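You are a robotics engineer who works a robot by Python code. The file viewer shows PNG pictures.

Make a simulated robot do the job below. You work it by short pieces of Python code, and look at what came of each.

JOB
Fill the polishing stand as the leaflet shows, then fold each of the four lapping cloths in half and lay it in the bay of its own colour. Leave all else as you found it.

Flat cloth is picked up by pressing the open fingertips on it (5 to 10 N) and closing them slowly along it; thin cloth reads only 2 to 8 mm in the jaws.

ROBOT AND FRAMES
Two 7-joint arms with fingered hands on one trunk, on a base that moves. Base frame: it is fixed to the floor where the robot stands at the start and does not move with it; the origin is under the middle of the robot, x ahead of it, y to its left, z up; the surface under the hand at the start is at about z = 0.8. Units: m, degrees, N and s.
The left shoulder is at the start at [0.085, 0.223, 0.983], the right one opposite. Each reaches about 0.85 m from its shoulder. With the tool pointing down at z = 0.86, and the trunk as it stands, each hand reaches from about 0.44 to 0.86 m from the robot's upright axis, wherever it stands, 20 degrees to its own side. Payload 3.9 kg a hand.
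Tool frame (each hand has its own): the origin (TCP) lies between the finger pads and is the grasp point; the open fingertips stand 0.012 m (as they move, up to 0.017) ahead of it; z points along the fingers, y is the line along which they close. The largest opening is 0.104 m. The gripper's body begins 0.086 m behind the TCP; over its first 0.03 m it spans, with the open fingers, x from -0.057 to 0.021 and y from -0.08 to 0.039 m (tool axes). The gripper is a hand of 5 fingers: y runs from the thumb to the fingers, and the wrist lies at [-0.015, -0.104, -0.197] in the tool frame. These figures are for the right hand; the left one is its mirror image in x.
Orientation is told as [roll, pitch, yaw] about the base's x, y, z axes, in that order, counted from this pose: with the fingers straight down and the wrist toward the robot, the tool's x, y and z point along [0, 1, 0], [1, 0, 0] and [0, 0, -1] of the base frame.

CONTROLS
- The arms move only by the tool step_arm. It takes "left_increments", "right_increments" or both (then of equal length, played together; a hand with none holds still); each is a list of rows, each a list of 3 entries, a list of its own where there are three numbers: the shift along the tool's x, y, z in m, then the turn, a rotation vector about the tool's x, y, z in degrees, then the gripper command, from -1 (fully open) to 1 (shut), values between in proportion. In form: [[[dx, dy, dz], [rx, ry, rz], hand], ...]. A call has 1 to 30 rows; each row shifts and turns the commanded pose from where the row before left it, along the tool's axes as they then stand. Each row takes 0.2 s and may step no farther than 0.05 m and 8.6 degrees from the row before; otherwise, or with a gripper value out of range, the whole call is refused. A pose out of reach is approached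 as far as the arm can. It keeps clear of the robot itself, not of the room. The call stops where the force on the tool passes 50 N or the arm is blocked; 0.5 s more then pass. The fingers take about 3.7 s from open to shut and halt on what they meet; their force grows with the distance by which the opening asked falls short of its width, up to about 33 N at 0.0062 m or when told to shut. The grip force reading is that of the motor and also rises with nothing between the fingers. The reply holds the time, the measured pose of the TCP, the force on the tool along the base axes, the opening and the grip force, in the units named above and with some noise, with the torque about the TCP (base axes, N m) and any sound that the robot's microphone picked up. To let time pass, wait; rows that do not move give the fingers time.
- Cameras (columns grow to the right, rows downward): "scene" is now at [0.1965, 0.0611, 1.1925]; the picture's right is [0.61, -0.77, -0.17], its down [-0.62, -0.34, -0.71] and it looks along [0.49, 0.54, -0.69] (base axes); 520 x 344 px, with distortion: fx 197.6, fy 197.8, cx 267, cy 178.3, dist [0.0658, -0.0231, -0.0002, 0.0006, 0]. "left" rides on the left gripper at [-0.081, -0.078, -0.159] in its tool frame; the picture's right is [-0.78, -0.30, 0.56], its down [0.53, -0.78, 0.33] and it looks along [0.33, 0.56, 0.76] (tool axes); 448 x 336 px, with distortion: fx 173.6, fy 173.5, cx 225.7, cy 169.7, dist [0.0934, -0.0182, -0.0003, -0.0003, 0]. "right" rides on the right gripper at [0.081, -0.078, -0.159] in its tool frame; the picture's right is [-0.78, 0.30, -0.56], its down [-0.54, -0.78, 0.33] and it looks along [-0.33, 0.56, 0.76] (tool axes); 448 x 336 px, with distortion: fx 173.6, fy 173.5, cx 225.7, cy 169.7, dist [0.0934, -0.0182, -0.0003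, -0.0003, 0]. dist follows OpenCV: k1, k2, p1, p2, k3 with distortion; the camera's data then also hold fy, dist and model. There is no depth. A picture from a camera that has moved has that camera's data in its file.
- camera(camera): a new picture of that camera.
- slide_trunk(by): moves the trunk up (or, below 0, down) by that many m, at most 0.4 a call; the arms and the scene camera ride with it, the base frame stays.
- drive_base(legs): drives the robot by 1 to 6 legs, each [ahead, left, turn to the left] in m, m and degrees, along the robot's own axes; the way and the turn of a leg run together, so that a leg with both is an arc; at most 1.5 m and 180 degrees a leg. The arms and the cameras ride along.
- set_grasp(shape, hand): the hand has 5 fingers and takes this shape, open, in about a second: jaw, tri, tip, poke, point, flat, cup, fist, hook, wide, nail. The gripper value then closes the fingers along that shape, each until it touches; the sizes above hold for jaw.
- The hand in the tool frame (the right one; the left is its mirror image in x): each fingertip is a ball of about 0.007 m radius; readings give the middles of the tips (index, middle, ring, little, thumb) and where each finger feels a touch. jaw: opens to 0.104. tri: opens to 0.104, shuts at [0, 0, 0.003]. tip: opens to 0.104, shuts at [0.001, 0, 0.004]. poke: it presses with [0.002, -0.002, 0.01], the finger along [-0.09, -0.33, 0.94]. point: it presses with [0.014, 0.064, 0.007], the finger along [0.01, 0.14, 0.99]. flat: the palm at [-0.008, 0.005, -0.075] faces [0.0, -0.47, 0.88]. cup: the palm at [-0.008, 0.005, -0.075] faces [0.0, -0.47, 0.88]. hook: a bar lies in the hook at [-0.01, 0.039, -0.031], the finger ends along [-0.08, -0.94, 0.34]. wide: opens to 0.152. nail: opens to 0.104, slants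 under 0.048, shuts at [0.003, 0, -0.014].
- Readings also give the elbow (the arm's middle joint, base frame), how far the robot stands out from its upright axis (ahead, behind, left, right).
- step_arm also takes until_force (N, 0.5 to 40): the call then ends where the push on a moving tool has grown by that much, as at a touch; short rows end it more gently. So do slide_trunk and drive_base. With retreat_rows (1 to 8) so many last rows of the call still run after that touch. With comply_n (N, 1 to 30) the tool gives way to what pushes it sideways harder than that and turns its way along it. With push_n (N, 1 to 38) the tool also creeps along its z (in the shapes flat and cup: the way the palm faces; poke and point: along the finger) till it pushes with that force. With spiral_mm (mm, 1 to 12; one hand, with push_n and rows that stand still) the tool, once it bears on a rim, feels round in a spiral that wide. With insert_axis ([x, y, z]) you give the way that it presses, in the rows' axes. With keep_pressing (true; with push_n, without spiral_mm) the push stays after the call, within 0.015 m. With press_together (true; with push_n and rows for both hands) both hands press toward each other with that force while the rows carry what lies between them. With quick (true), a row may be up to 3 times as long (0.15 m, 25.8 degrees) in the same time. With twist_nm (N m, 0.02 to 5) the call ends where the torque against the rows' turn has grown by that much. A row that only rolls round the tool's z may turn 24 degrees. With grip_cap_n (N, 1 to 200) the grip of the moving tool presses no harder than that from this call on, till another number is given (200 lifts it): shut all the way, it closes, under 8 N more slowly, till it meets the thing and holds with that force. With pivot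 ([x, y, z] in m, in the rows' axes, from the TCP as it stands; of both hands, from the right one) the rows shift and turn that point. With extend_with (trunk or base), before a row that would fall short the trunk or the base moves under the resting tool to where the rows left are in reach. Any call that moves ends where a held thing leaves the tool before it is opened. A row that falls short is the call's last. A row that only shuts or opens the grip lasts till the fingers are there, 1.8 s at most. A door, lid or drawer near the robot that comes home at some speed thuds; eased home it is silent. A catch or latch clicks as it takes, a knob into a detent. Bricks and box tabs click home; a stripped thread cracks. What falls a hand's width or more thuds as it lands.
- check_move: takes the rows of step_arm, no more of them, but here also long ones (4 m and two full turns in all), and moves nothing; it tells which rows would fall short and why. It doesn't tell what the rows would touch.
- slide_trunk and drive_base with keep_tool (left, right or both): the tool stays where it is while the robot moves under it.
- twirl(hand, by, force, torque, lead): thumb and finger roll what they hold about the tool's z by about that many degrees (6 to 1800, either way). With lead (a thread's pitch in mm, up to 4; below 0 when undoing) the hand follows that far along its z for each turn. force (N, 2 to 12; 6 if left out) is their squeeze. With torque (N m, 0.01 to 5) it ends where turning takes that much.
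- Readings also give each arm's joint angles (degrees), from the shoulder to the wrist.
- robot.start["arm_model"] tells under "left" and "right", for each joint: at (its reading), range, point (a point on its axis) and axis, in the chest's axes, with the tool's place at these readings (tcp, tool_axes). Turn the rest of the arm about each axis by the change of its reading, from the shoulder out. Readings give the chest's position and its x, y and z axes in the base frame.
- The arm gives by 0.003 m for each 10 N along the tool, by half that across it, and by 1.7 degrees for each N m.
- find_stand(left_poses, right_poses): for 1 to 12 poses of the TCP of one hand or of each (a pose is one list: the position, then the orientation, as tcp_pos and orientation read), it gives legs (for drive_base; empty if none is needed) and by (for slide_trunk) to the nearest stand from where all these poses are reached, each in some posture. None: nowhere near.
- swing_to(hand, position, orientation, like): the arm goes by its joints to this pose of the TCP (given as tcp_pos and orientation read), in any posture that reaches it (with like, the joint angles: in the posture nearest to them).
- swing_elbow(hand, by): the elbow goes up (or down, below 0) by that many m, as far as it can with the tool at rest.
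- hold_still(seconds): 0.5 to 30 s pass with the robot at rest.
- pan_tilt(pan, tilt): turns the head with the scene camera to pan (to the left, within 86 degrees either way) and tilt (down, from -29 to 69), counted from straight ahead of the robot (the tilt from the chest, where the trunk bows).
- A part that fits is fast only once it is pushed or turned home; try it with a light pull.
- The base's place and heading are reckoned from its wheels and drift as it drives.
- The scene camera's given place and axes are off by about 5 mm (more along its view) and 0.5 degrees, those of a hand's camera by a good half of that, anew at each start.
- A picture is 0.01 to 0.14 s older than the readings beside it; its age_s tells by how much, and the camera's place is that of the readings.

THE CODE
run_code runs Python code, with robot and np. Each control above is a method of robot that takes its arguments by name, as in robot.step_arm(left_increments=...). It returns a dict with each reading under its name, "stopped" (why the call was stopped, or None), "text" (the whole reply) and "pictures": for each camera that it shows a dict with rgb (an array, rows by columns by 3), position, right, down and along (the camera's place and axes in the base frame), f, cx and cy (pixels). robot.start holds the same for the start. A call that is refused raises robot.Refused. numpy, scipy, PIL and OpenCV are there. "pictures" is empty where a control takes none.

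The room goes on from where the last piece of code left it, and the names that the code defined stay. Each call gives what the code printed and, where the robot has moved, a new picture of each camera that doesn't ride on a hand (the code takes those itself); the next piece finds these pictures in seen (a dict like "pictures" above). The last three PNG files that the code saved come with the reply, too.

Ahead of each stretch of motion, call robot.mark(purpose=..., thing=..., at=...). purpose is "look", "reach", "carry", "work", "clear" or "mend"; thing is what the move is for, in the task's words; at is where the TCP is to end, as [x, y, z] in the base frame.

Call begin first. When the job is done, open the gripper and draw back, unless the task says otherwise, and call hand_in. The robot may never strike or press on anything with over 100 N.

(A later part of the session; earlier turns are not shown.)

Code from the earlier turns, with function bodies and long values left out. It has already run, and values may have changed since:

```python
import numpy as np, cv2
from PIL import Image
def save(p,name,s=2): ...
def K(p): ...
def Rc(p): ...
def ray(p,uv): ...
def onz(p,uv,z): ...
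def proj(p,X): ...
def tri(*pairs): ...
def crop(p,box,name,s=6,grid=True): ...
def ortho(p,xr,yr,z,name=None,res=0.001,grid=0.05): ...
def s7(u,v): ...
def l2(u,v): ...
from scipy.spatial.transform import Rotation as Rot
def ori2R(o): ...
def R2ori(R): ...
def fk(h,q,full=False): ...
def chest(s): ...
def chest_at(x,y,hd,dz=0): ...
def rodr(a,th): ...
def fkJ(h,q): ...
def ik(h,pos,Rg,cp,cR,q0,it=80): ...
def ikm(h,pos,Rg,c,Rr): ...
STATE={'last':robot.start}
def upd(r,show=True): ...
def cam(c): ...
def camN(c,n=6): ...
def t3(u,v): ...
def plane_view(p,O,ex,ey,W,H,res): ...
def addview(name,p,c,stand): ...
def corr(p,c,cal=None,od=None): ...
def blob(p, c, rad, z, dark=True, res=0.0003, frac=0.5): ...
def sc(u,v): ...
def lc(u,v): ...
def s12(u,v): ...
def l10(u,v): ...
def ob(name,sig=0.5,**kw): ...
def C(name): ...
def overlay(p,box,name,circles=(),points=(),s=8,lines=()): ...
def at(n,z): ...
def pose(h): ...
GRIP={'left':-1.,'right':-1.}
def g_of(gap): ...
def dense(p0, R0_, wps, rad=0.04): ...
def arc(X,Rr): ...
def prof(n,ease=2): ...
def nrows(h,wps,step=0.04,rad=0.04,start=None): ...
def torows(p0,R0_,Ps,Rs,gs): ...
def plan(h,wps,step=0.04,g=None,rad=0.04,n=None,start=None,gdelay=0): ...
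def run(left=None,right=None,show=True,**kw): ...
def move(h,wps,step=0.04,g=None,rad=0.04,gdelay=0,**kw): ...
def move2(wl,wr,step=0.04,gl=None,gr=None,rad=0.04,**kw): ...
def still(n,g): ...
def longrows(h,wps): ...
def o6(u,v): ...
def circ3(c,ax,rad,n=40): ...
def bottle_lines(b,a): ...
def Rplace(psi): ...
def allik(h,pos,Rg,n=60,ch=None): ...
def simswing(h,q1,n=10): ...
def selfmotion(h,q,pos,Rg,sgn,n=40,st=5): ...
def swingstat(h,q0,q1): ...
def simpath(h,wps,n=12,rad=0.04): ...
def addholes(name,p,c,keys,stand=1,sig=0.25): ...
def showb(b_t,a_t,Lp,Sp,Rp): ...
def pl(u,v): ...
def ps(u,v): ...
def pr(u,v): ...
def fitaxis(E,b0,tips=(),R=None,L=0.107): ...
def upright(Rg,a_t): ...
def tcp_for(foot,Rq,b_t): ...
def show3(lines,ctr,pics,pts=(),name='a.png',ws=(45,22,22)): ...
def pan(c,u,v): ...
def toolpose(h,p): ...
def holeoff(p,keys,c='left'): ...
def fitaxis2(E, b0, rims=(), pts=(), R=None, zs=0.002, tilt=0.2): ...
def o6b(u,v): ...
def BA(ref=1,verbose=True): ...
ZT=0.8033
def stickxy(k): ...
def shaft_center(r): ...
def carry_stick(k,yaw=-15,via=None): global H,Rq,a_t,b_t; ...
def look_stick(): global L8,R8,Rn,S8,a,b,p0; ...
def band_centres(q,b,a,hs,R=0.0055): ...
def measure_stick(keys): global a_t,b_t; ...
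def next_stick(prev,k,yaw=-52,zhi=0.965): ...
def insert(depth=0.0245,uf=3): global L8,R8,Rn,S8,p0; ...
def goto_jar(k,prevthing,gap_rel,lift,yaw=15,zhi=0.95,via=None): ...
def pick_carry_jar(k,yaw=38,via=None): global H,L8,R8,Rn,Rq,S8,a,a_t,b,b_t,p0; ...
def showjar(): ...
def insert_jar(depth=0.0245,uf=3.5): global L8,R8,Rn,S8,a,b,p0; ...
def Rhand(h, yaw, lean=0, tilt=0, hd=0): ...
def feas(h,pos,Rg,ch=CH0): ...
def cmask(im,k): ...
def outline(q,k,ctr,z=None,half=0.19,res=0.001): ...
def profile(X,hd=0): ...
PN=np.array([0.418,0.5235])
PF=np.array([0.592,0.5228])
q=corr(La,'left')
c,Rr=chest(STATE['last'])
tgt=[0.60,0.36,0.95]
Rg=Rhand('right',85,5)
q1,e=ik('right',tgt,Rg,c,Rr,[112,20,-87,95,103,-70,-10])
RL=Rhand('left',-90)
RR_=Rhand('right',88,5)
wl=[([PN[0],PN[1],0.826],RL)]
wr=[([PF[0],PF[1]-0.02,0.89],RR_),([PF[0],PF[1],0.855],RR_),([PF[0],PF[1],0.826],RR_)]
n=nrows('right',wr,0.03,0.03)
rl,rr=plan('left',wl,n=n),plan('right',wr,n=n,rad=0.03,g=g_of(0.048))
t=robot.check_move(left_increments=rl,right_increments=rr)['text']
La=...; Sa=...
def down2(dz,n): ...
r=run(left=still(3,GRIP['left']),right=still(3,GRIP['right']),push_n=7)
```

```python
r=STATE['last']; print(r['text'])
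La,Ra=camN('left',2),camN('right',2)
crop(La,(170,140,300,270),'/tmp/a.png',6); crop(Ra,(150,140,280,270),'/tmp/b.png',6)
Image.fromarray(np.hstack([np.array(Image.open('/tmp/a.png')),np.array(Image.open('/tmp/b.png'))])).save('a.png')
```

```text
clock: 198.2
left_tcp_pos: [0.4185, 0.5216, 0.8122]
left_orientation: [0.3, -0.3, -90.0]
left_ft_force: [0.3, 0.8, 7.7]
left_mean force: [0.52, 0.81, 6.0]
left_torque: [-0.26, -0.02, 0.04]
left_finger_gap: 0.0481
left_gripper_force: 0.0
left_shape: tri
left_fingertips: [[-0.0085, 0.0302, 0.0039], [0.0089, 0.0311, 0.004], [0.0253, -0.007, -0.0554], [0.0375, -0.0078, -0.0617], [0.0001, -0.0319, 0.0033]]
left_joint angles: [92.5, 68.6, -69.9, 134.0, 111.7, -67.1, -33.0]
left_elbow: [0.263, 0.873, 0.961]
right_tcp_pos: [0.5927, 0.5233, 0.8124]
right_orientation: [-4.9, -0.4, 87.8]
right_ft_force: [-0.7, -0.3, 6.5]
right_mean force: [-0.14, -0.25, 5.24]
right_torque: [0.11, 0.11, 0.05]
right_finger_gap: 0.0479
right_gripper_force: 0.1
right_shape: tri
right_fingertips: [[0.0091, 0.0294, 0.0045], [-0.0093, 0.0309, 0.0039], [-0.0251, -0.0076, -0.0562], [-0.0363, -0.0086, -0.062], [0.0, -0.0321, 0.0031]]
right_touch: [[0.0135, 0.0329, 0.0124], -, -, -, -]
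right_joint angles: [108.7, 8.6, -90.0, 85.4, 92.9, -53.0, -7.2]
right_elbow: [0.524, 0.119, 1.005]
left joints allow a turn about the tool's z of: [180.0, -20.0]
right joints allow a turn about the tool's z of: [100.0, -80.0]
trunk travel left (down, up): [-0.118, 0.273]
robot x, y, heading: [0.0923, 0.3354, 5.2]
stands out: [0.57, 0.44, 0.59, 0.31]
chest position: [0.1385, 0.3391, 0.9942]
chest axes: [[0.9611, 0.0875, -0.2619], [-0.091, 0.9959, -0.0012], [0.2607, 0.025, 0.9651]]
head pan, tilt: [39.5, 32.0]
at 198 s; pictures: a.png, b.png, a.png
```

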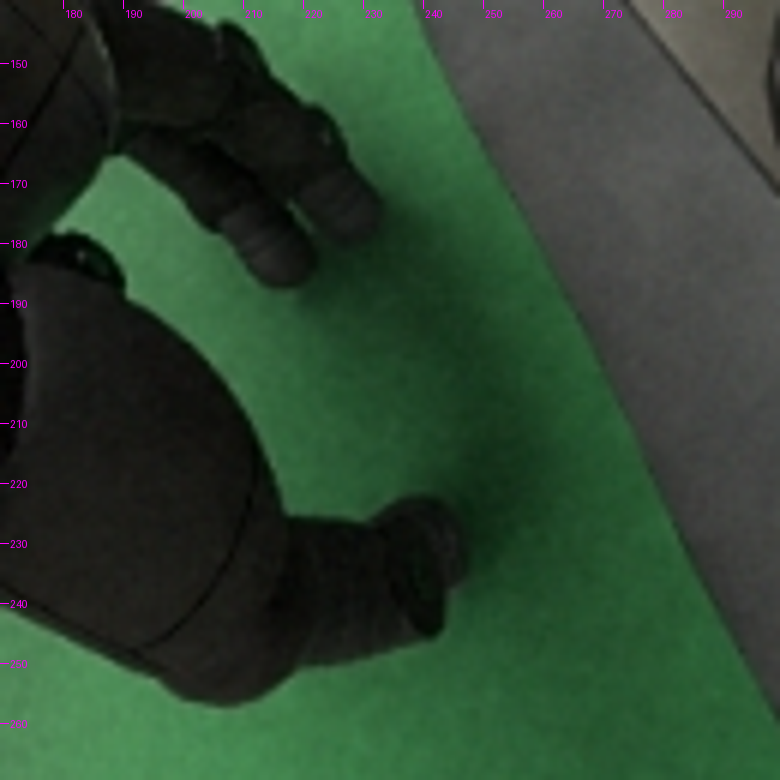

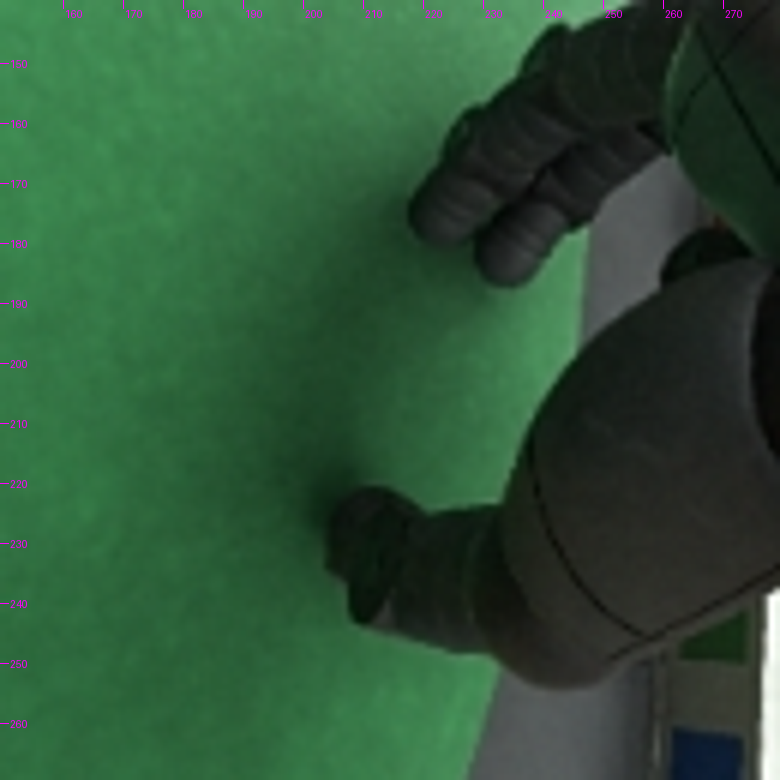

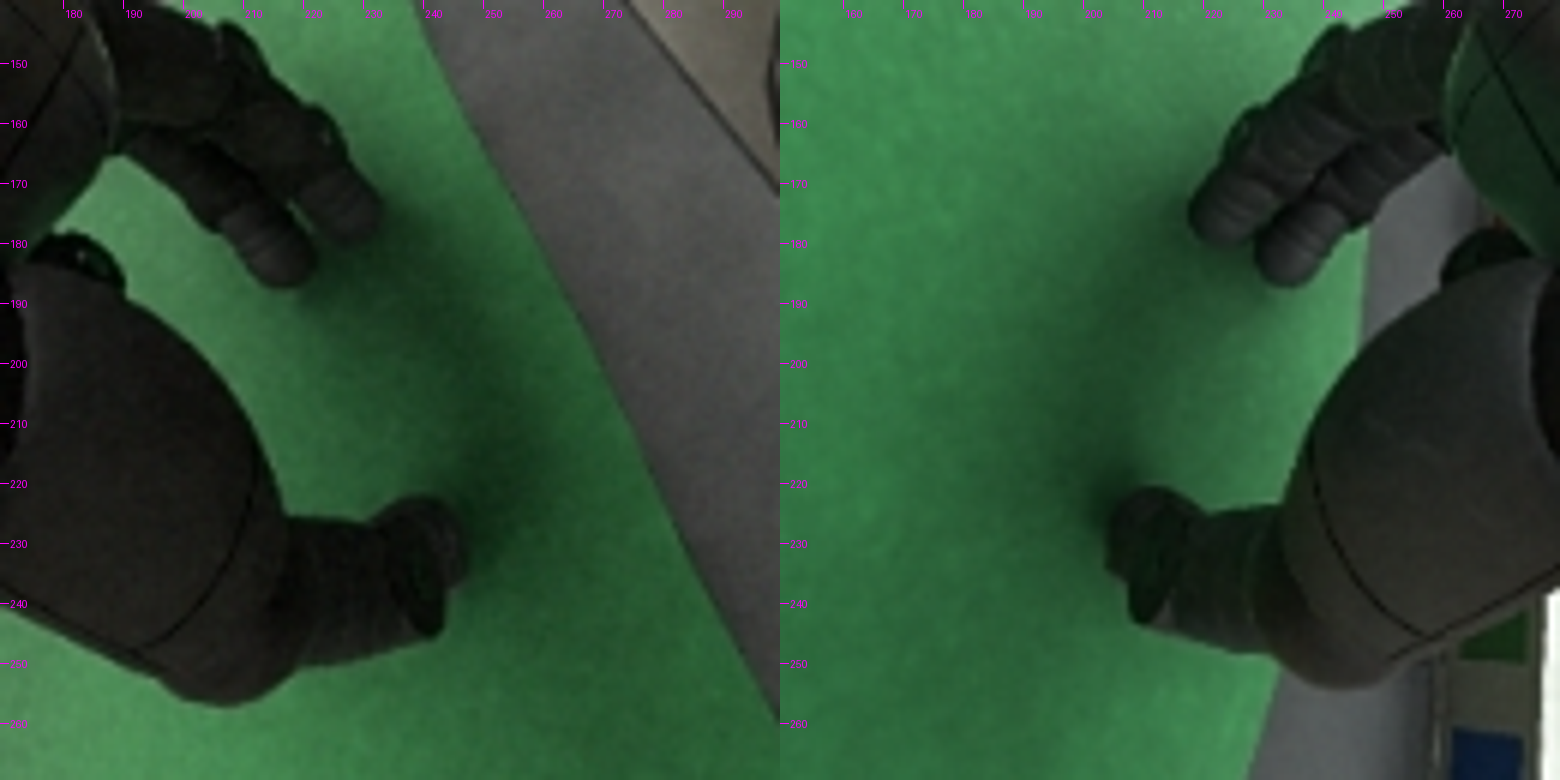

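```python
def roll_rows(h,deg,n=3):
    p0,Rn=pose(h); Q=Rot.from_euler('x',deg,degrees=True).as_matrix()@Rn
    return torows(p0,Rn,[p0]*n,[Q]*n,[GRIP[h]]*n)
def cop():
    r=STATE['last']
    for h in ('left','right'):
        F=r[h+'_ft_force'];T=r[h+'_torque']; print('  ',h,'Fz',F[2],'T',T,'cop y %.3f'%(T[0]/max(F[2],.5)),r.get(h+'_touch'))
r=run(left=roll_rows('left',-1.4),right=roll_rows('right',0.7),push_n=7); cop()
```

```text
stopped: None t 199.4
  left [0.4178 0.5224 0.8124] [0.2, -0.9, -90.0] F [0.3, -0.2, 6.0] gap 0.0479 gf 0.0 q [ 92.  69. -70. 134. 112. -67. -34.]
  right [0.5925 0.5228 0.8126] [-5.2, -0.6, 87.7] F [-0.6, 1.4, 6.9] gap 0.0475 gf 0.0 q [109.   9. -90.  86.  92. -53.  -7.]
  | left_touch: [-, -, -, -, [-0.003, -0.0343, 0.0122]]
  | right_touch: [-, -, -, -, [0.0036, -0.0351, 0.0111]]
  | left joints allow a turn about the tool's z of: [180.0, -20.0]
  | right joints allow a turn about the tool's z of: [110.0, -80.0]
   left Fz 6.0 T [0.15, -0.04, 0.01] cop y 0.025 [None, None, None, None, [-0.003, -0.0343, 0.0122]]
   right Fz 6.9 T [-0.27, 0.05, 0.0] cop y -0.039 [None, None, None, None, [0.0036, -0.0351, 0.0111]]
at 199 s; pictures: scene
```

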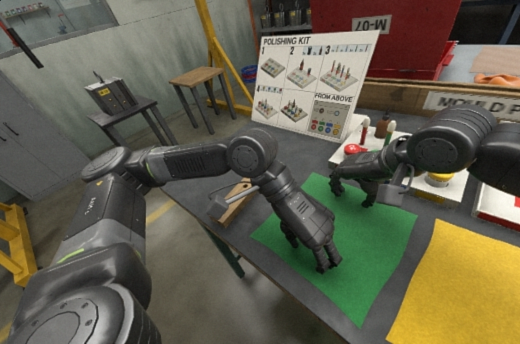

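```python
def close_rows(h,deg=0,n=10):
    p0,Rn=pose(h); Q=Rot.from_euler('x',deg,degrees=True).as_matrix()@Rn
    gs=[GRIP[h]]+list(np.linspace(GRIP[h],1,n+1)[1:])+[1]
    return torows(p0,Rn,[p0]*len(gs),[Q]*len(gs),gs)
r=run(left=close_rows('left',0.55),right=close_rows('right',-0.4),push_n=7,grip_cap_n=25); cop()
print(r['left_fingertips'],r['right_fingertips'])
def snap(name='a.png'):
    global La,Sa,Ra
    La,Sa,Ra=camN('left',2),camN('scene',2),camN('right',2)
    Image.fromarray(np.hstack([La['rgb'],Ra['rgb']])).resize((1792,672),Image.LANCZOS).save(name)
snap(); crop(Sa,(220,110,480,340),'b.png',4)
```

```text
stopped: stopped in row 3 (right hand): the held thing left the tool; the commanded pose is now the measured one t 200.7
  left [0.4182 0.5214 0.8119] [0.2, -0.7, -90.0] F [0.2, -0.6, 1.6] gap 0.0189 gf 14.8 q [ 92.  69. -70. 134. 112. -67. -34.]
  right [0.5935 0.5219 0.8128] [-5.2, -0.6, 87.7] F [0.4, -2.4, 4.3] gap 0.0346 gf 0.1 q [109.   9. -90.  86.  92. -53.  -7.]
  | right_touch: [[0.0133, 0.0262, 0.0122], -, -, -, -]
  | left joints allow a turn about the tool's z of: [180.0, -20.0]
  | right joints allow a turn about the tool's z of: [100.0, -80.0]
  | stopped in row 3 (right hand): the held thing left the tool; the commanded pose is now the measured one
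   left Fz 1.6 T [-0.08, -0.04, 0.03] cop y -0.050 None
   right Fz 4.3 T [0.04, 0.09, 0.06] cop y 0.009 [[0.0133, 0.0262, 0.0122], None, None, None, None]
[[-0.008, 0.0117, 0.0025], [0.0089, 0.0109, 0.0009], [0.0245, -0.0072, -0.0616], [0.0369, -0.007, -0.0684], [-0.0014, -0.0028, -0.0027]] [[0.0095, 0.0249, 0.0043], [-0.0084, 0.0258, 0.0041], [-0.0252, -0.0077, -0.0561], [-0.0368, -0.008, -0.0618], [0.0001, -0.0254, 0.0034]]
at 201 s; pictures: scene, a.png, b.png
```

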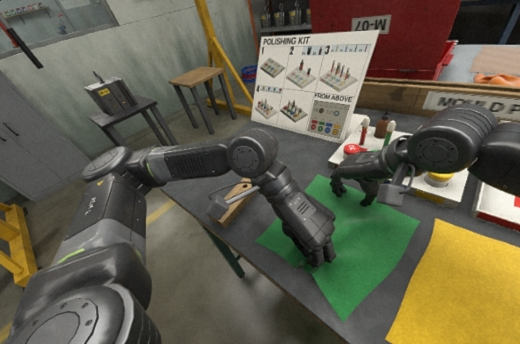

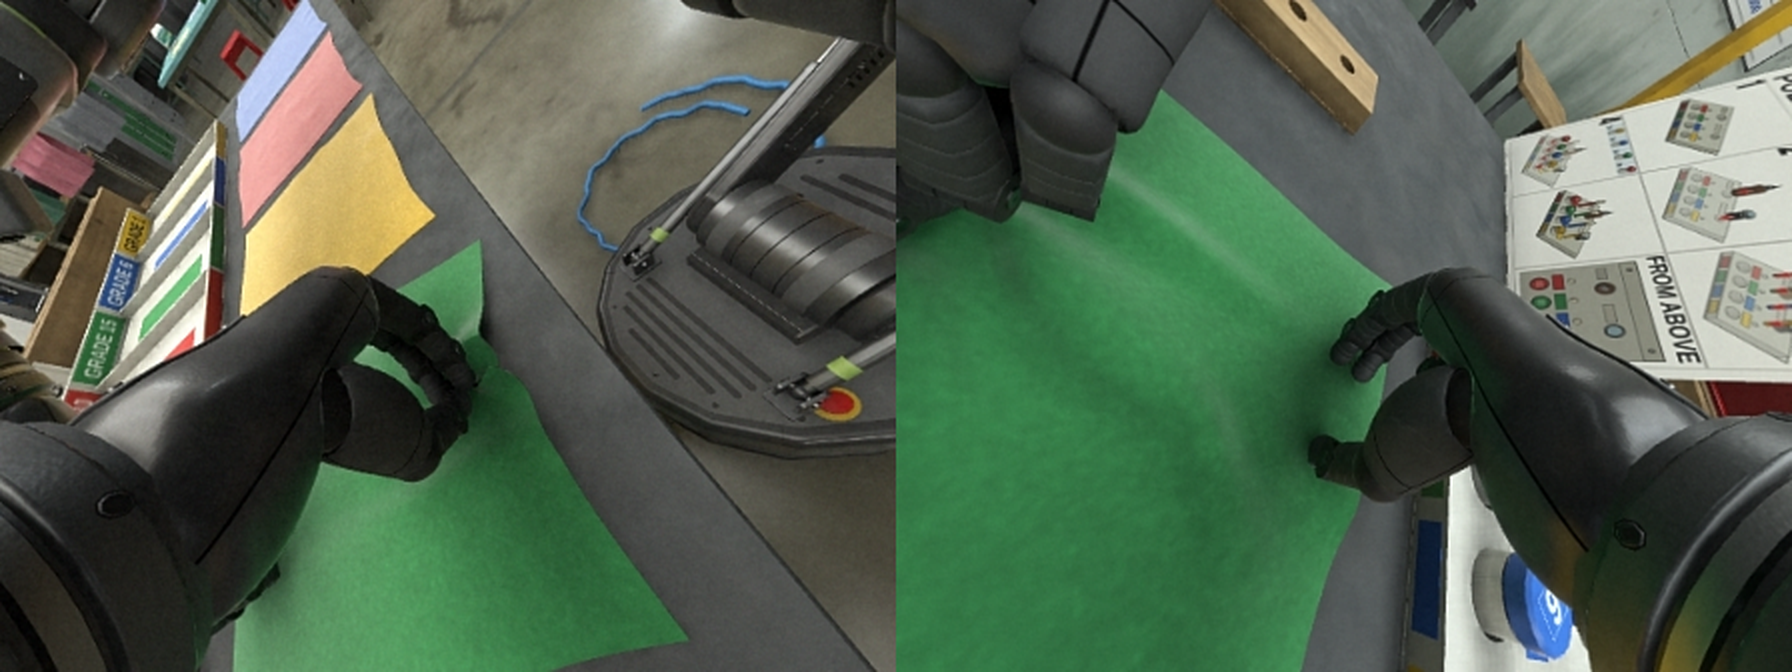

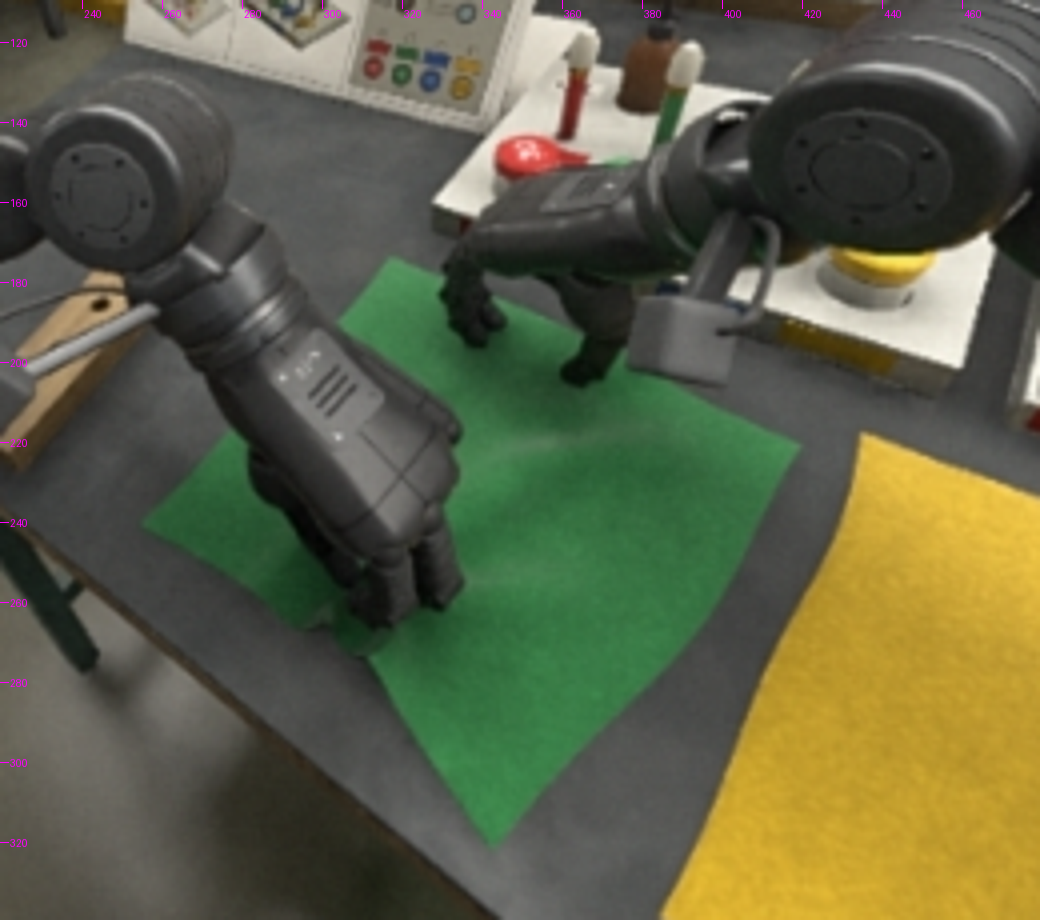

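```python
GRIP['left']=1.0
r=run(right=still(3,1.0),push_n=7,grip_cap_n=25); cop()
print(r['left_fingertips'],r['right_fingertips'],r['left_finger_gap'],r['left_gripper_force'])
snap(); crop(Sa,(220,110,480,340),'b.png',4)
```

```text
stopped: stopped in row 1 (left hand): the held thing left the tool; the commanded pose is now the measured one t 201.9
  right [0.5938 0.523  0.8132] [-5.2, -0.8, 87.6] F [0.4, 0.4, 0.8] gap 0.0169 gf 0.1 q [109.   9. -90.  86.  92. -53.  -7.]
  | right joints allow a turn about the tool's z of: [100.0, -80.0]
  | stopped in row 1 (left hand): the held thing left the tool; the commanded pose is now the measured one
   left Fz 2.4 T [0.04, -0.05, 0.01] cop y 0.017 None
   right Fz 0.8 T [0.01, 0.05, 0.02] cop y 0.012 None
[[-0.0087, 0.0336, 0.0032], [0.0084, 0.0344, 0.0041], [0.0249, -0.0071, -0.0561], [0.0351, -0.008, -0.0625], [0.0001, -0.0243, 0.0028]] [[0.009, 0.0167, 0.0032], [-0.0106, 0.0121, 0.0037], [-0.0252, -0.0077, -0.0561], [-0.0368, -0.008, -0.0618], [0.0, -0.0165, 0.0028]] 0.0416 0.1
at 203 s; pictures: scene, a.png, b.png
```

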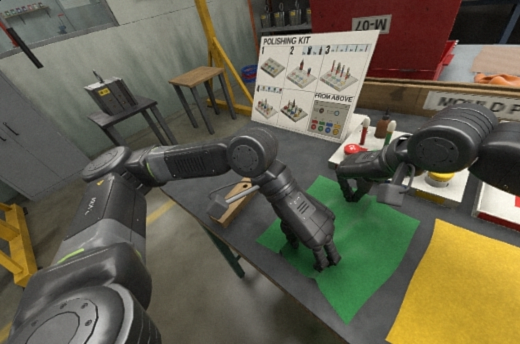

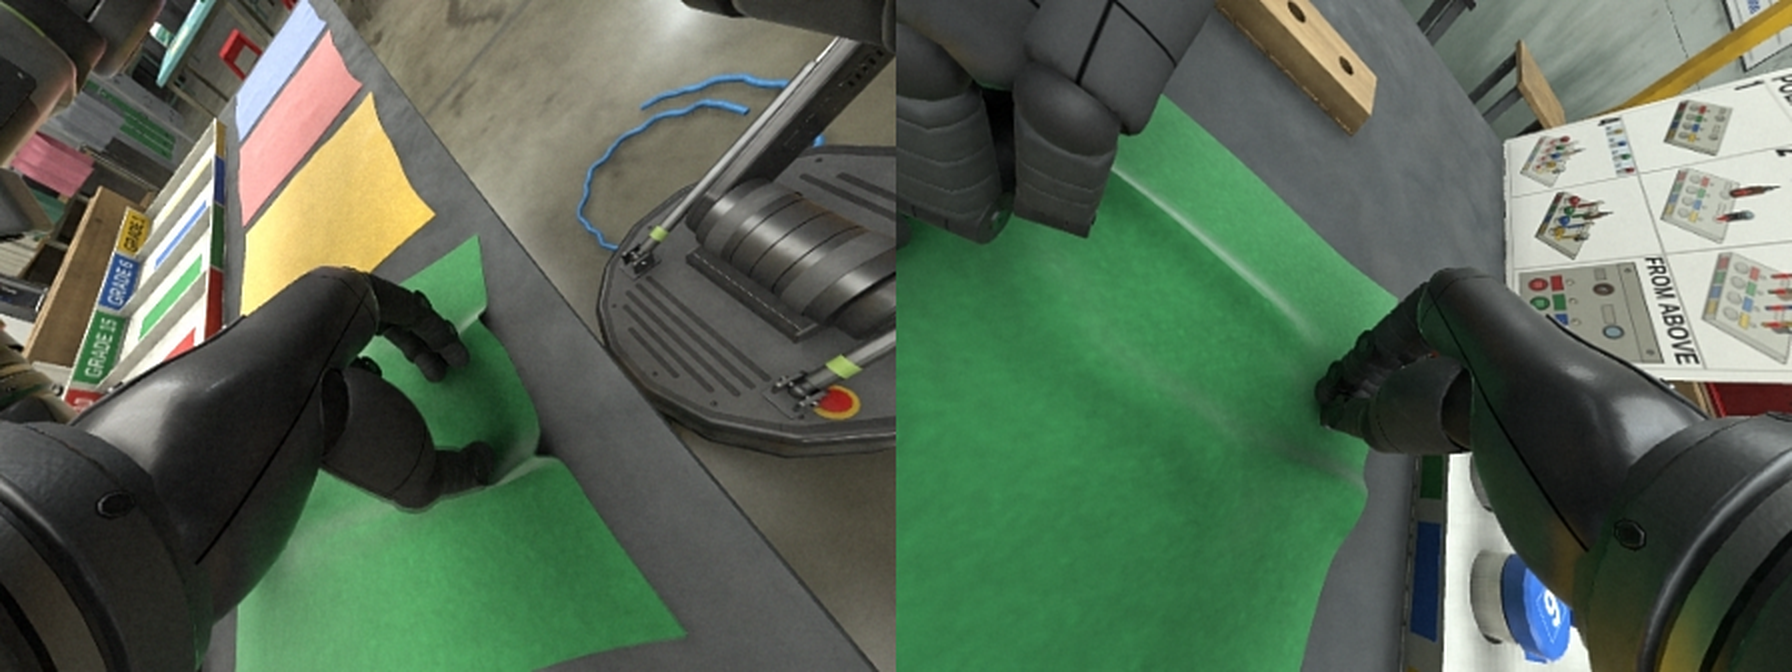

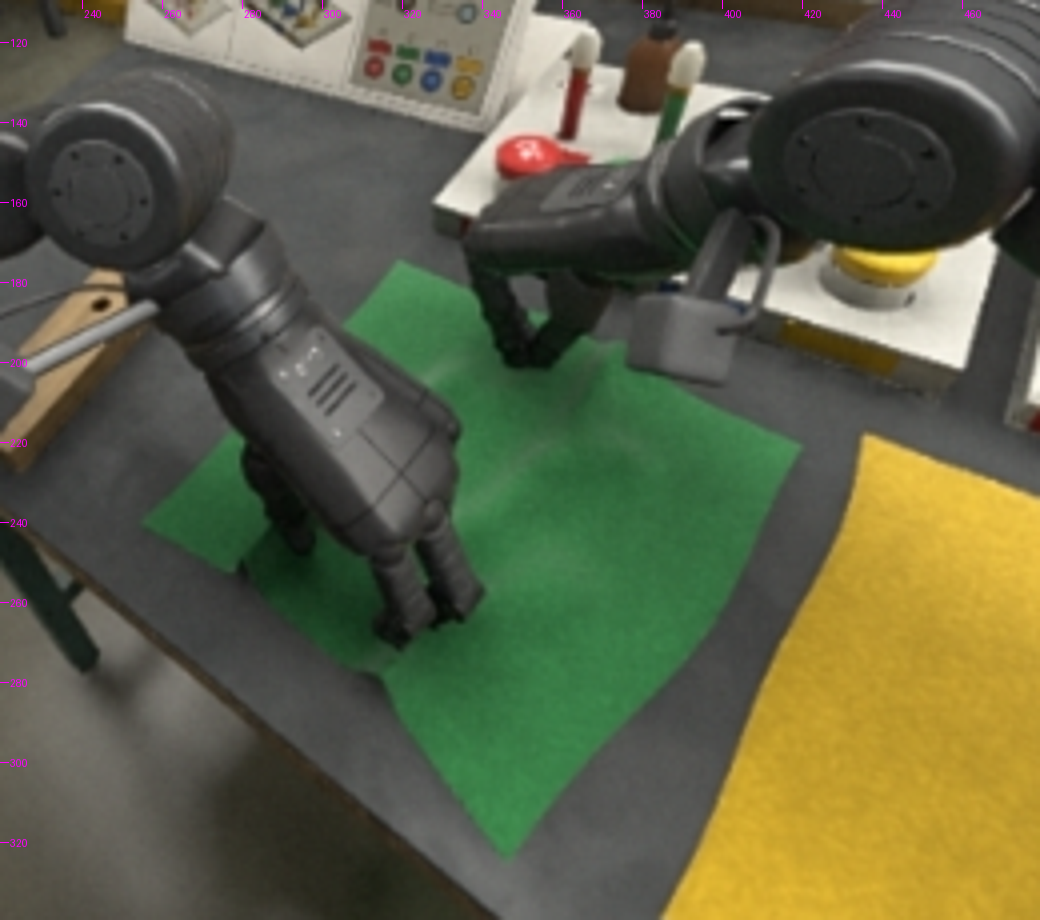

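```python
r=upd(robot.hold_still(seconds=0.5),False); print(r['text'])
snap()
crop(Ra,(170,150,270,260),'b.png',9)
ortho(corr(Sa,'scene'),(0.34,0.68),(0.36,0.70),ZT,'c.png',res=0.0004,grid=0.05)
```

```text
clock: 203.5
left_tcp_pos: [0.4187, 0.523, 0.8129]
left_orientation: [0.2, -0.6, -90.0]
left_ft_force: [-0.5, 1.6, 2.3]
left_mean force: [-0.52, 1.11, 2.25]
left_torque: [0.04, -0.05, 0.04]
left_finger_gap: 0.0385
left_gripper_force: 0.1
left_shape: tri
left_fingertips: [[-0.0093, 0.0256, 0.0038], [0.0092, 0.0269, 0.0041], [0.0249, -0.0071, -0.0561], [0.0351, -0.008, -0.0625], [-0.0003, -0.0288, 0.0038]]
left_joint angles: [92.4, 69.0, -69.5, 134.0, 112.2, -67.0, -33.3]
left_elbow: [0.261, 0.873, 0.961]
right_tcp_pos: [0.5935, 0.5232, 0.8133]
right_orientation: [-5.2, -0.7, 87.7]
right_ft_force: [0.3, 0.3, 0.2]
right_mean force: [0.28, 0.13, 0.39]
right_torque: [-0.04, 0.04, 0.03]
right_finger_gap: 0.0
right_gripper_force: 24.6
right_shape: tri
right_fingertips: [[0.0091, 0.0007, 0.0031], [-0.0089, 0.0003, 0.0044], [-0.0254, -0.007, -0.0605], [-0.0362, -0.0083, -0.0645], [-0.0001, -0.0007, 0.0022]]
right_joint angles: [108.8, 9.0, -89.8, 86.0, 92.3, -52.9, -6.7]
right_elbow: [0.524, 0.118, 1.005]
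trunk travel left (down, up): [-0.118, 0.273]
robot x, y, heading: [0.0923, 0.3354, 5.2]
stands out: [0.57, 0.44, 0.59, 0.31]
chest position: [0.1395, 0.3397, 0.994]
chest axes: [[0.9608, 0.0873, -0.2631], [-0.091, 0.9958, -0.0018], [0.2618, 0.0256, 0.9648]]
head pan, tilt: [39.5, 32.0]
at 208 s; pictures: scene, a.png, b.png, c.png
```

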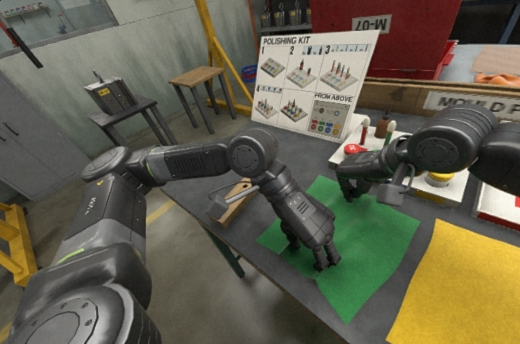

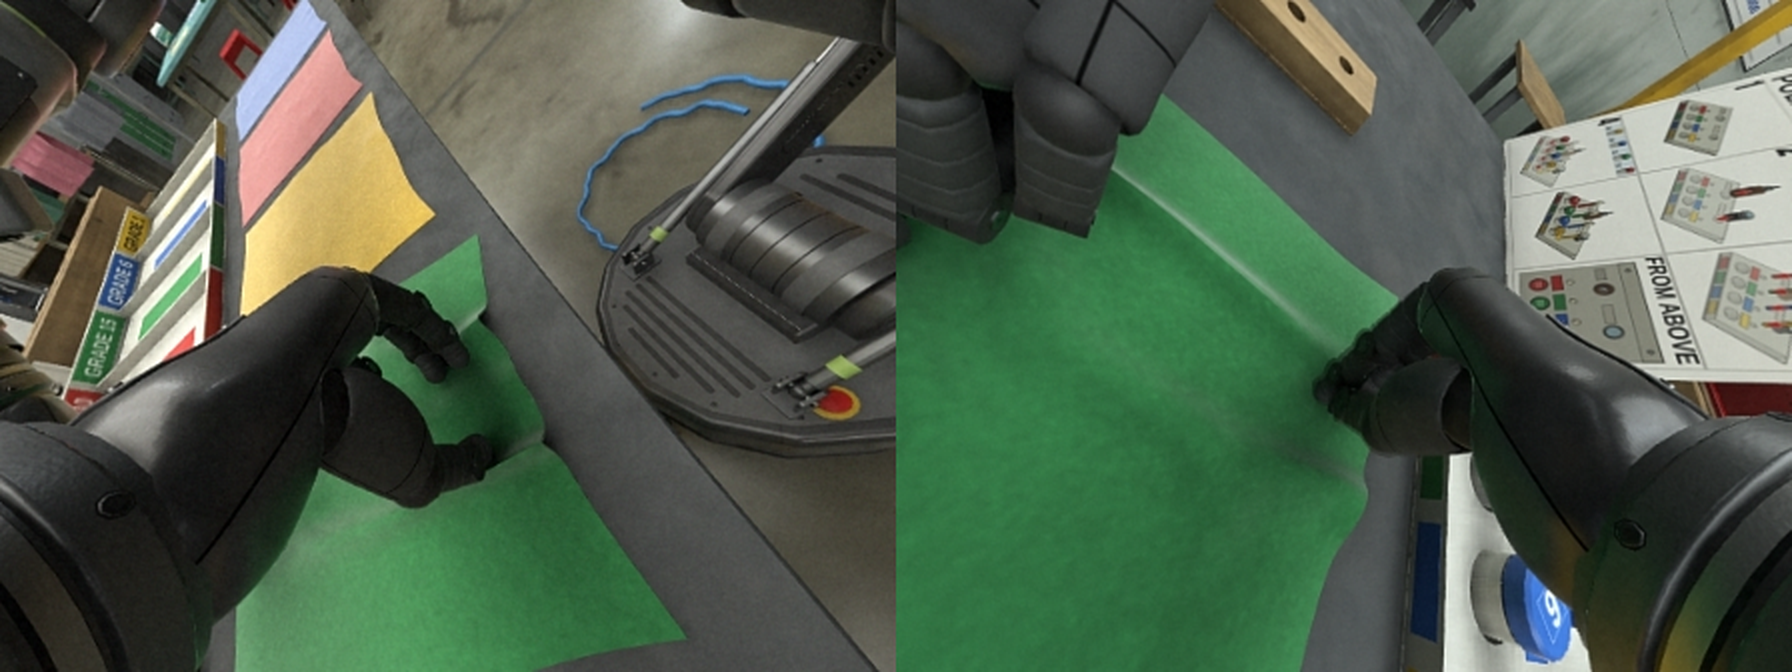

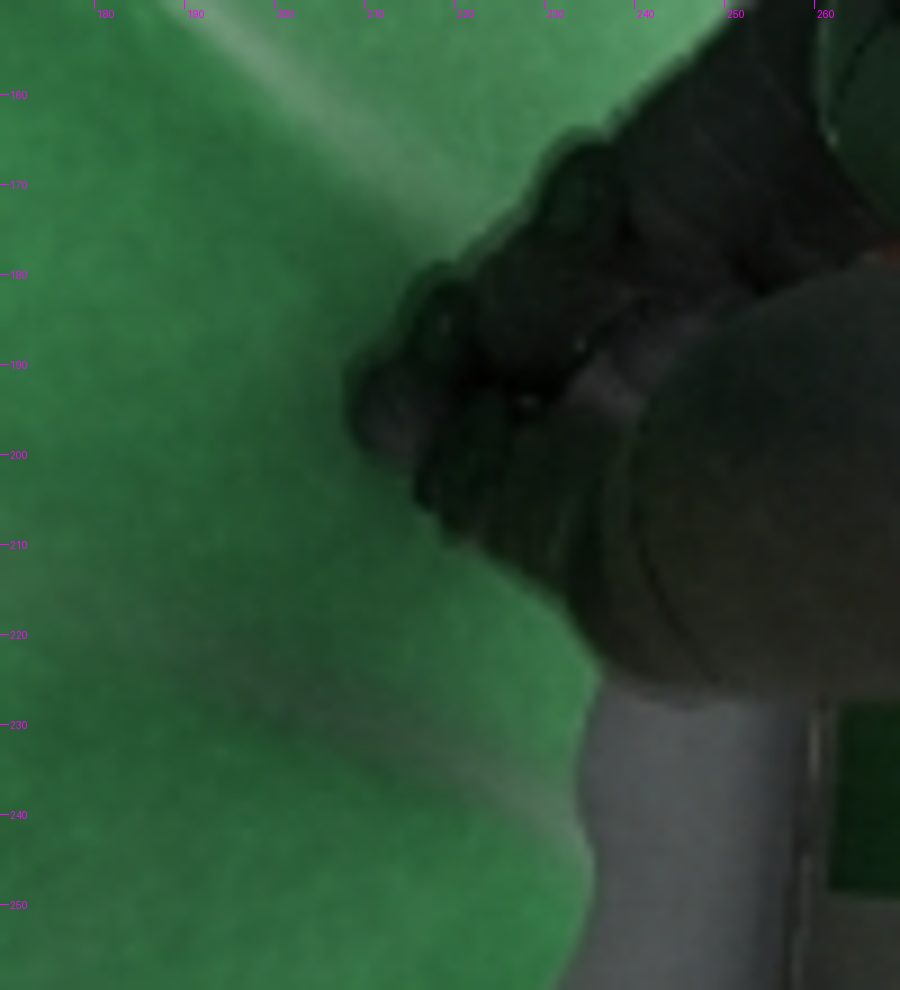

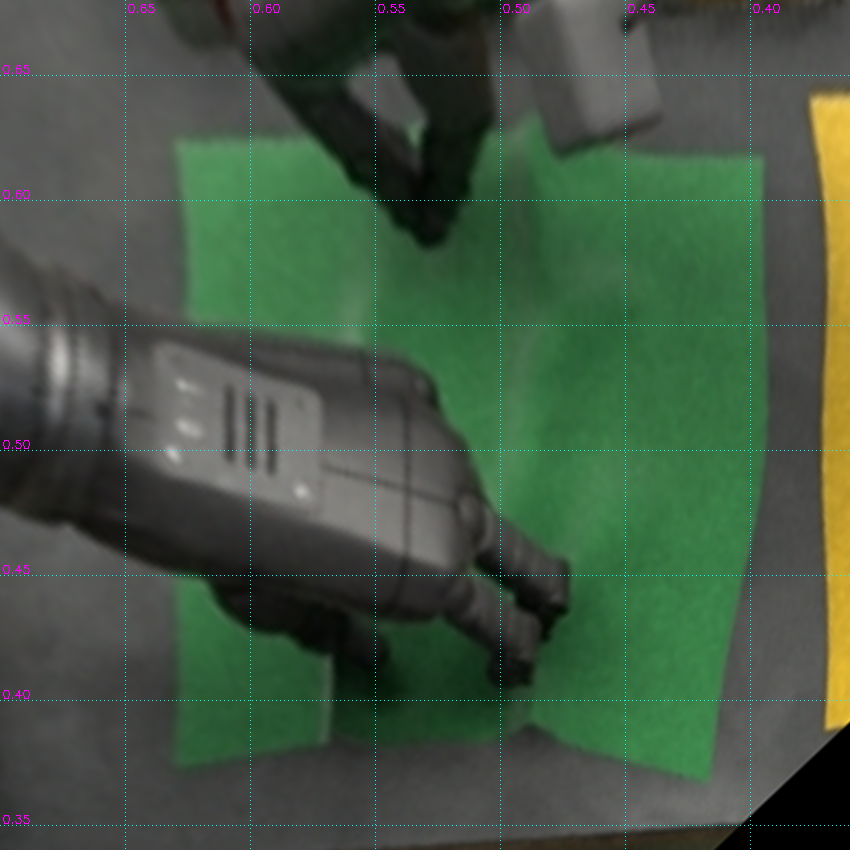

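```python
GRIP['left']=0.2615; GRIP['right']=1.0
robot.mark(purpose="mend",thing="green lapping cloth",at=[0.592,0.510,0.812])
p0,Rn=pose('right')
rows=torows(p0,Rn,[p0+[0,0,0.008],p0+[0,-0.004,0.016],[0.592,0.513,0.83],[0.592,0.510,0.83]],[Rn]*4,[1,1,g_of(0.052),g_of(0.052)])
r=run(right=rows)
robot.mark(purpose="work",thing="green lapping cloth",at=[float(PN[0]),float(PN[1]),0.812])
r=run(left=still(4,GRIP['left'])+still(3,1.0),push_n=9,grip_cap_n=25); cop()
print(r['left_fingertips'],r['right_finger_gap'])
snap(); crop(La,(180,140,300,260),'b.png',8)
ortho(corr(Sa,'scene'),(0.34,0.68),(0.36,0.70),ZT,'c.png',res=0.0004,grid=0.05)
```

```text
Traceback (most recent call last):
  File "code79", line 5, in <module>
    rows=torows(p0,Rn,[p0+[0,0,0.008],p0+[0,-0.004,0.016],[0.592,0.513,0.83],[0.592,0.510,0.83]],[Rn]*4,[1,1,g_of(0.052),g_of(0.052)])
  File "code15", line 39, in torows
    rows.append([[float(a) for a in Rr.T@(q-p)],[float(a) for a in Rot.from_matrix(Rr.T@Q).as_rotvec(degrees=True)],float(g)]); p,Rr=q,Q
                                          ~^~
TypeError: unsupported operand type(s) for -: 'list' and 'list'
at 208 s; pictures: none, as the robot has not moved
```

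```python
rows=torows(p0,Rn,np.array([p0+[0,0,0.008],p0+[0,-0.004,0.016],[0.592,0.513,0.83],[0.592,0.510,0.83]]),[Rn]*4,[1,1,g_of(0.052),g_of(0.052)])
r=run(right=rows)
robot.mark(purpose="work",thing="green lapping cloth",at=[float(PN[0]),float(PN[1]),0.812])
r=run(left=still(4,GRIP['left'])+still(3,1.0),push_n=9,grip_cap_n=25); cop()
print(r['left_fingertips'],r['right_finger_gap'])
snap(); crop(La,(180,140,300,260),'b.png',8)
ortho(corr(Sa,'scene'),(0.34,0.68),(0.36,0.70),ZT,'c.png',res=0.0004,grid=0.05)
```

```text
stopped: None t 211.2
  right [0.592  0.5105 0.8298] [-5.2, -0.7, 87.7] F [0.4, 0.3, 0.0] gap 0.0419 gf 0.0 q [110.  11. -88.  88.  93. -55.  -7.]
  | right joints allow a turn about the tool's z of: [120.0, -80.0]
stopped: None t 214.8
  left [0.4199 0.5215 0.8106] [0.3, -1.0, -89.9] F [1.3, -0.9, 10.9] gap 0.0061 gf 24.9 q [ 92.  69. -70. 134. 112. -66. -34.]
  | left joints allow a turn about the tool's z of: [180.0, -20.0]
   left Fz 10.9 T [-0.11, 0.0, 0.04] cop y -0.010 None
   right Fz 0.2 T [-0.03, 0.05, 0.03] cop y -0.060 None
[[-0.0083, 0.0089, 0.002], [0.009, -0.0009, 0.0028], [0.025, -0.0063, -0.0641], [0.037, -0.006, -0.0689], [-0.0039, -0.0033, -0.0014]] 0.0518
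at 215 s; pictures: scene, a.png, b.png, c.png
```

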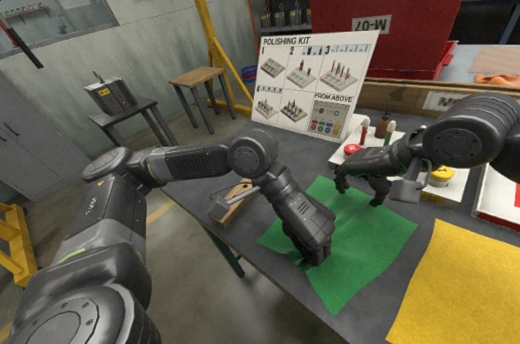

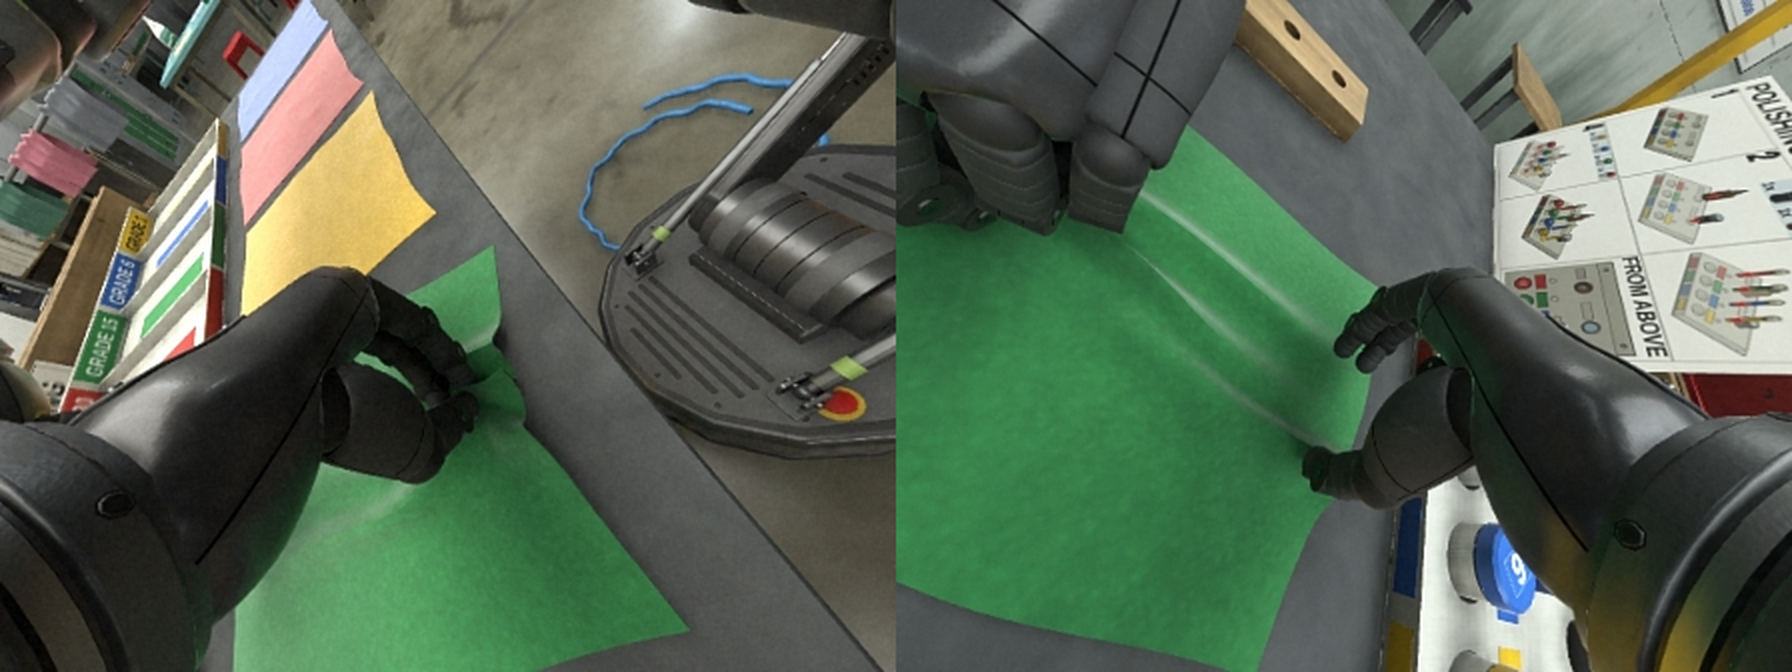

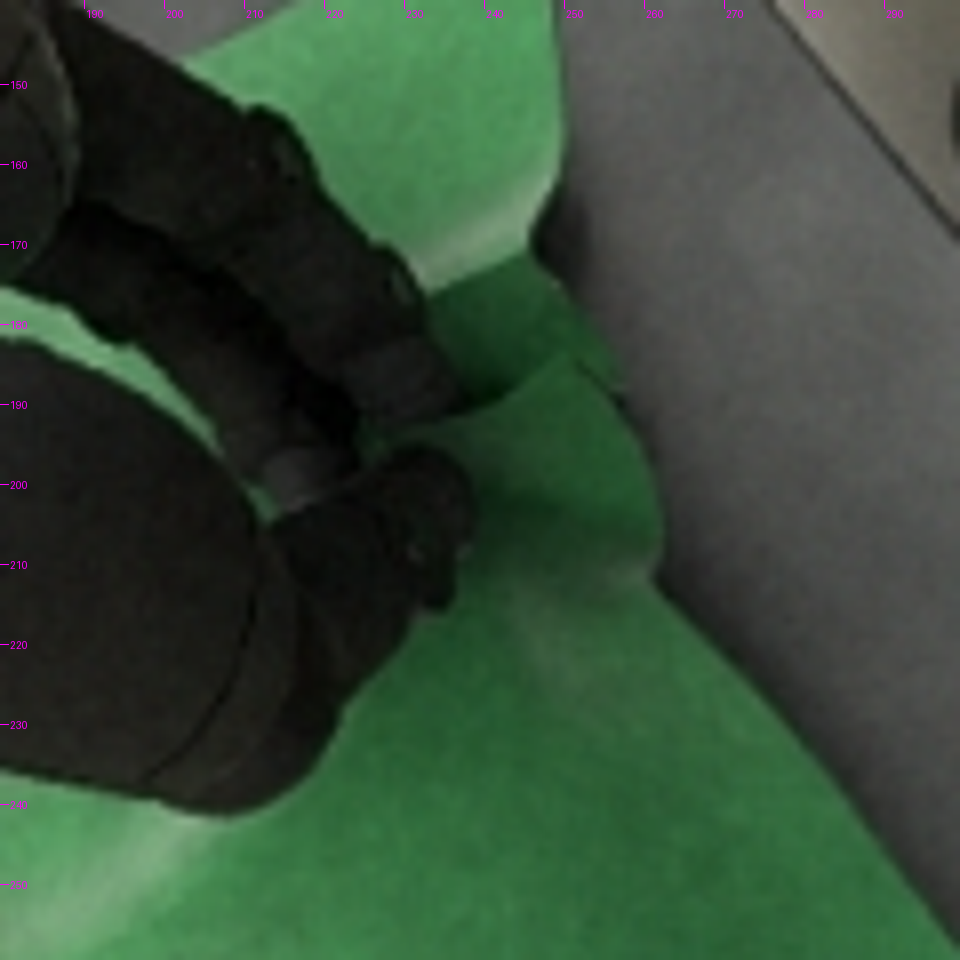

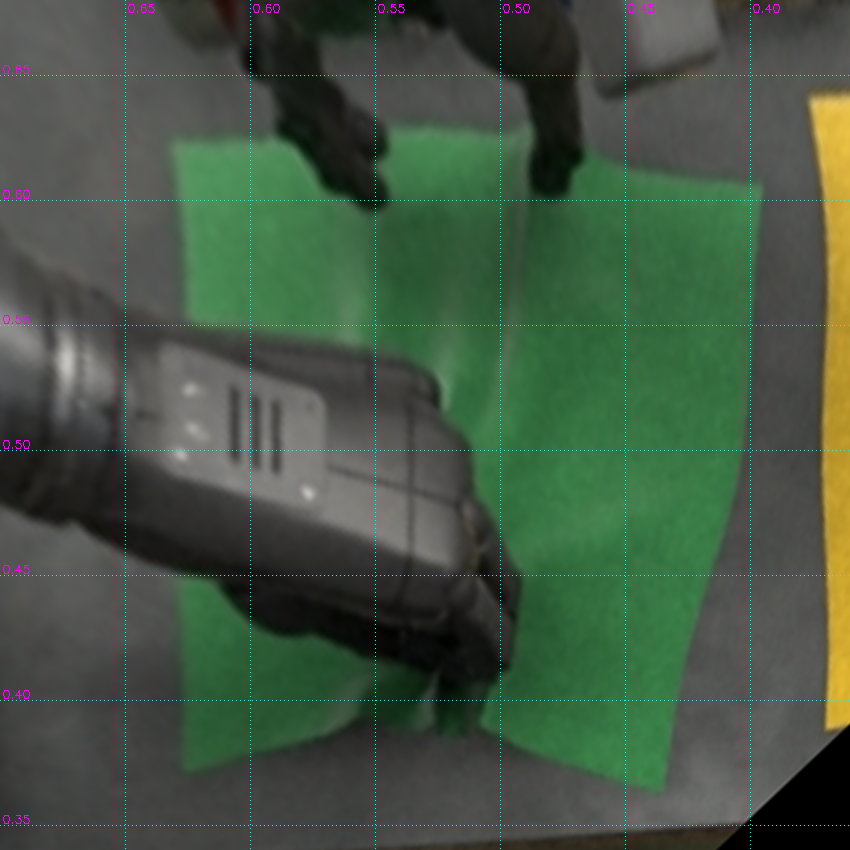

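```python
robot.mark(purpose="work",thing="green lapping cloth",at=[0.592,0.513,0.812])
p0,Rn=pose('right')
r=move('right',[([0.592,0.513,0.8135],Rn)],step=0.008)
r=run(right=still(4,GRIP['right'])+still(3,1.0),push_n=9,grip_cap_n=25); cop()
print(r['right_fingertips'],r['left_finger_gap'])
snap(); crop(Ra,(150,140,270,260),'b.png',8)
ortho(corr(Sa,'scene'),(0.34,0.68),(0.36,0.70),ZT,'c.png',res=0.0004,grid=0.05)
```

```text
stopped: None t 215.9
  right [0.592  0.5135 0.8137] [-5.3, -0.7, 87.7] F [0.3, 0.2, 0.2] gap 0.0518 gf 0.2 q [108.  11. -89.  88.  92. -53.  -6.]
  | right joints allow a turn about the tool's z of: [110.0, -80.0]
stopped: None t 220.5
  right [0.5921 0.5127 0.8113] [-5.4, -0.6, 87.6] F [-0.3, -3.8, 8.3] gap 0.0038 gf 25.1 q [108.  10. -89.  88.  91. -53.  -6.]
  | right joints allow a turn about the tool's z of: [110.0, -80.0]
   left Fz 10.7 T [-0.07, -0.01, 0.02] cop y -0.007 None
   right Fz 8.3 T [-0.19, 0.07, 0.03] cop y -0.023 None
[[0.0063, -0.0002, 0.0004], [-0.0079, -0.0056, 0.0014], [-0.0251, -0.0069, -0.0645], [-0.0352, -0.0064, -0.069], [0.0034, -0.0138, 0.0004]] 0.0032
at 221 s; pictures: scene, a.png, b.png, c.png
```

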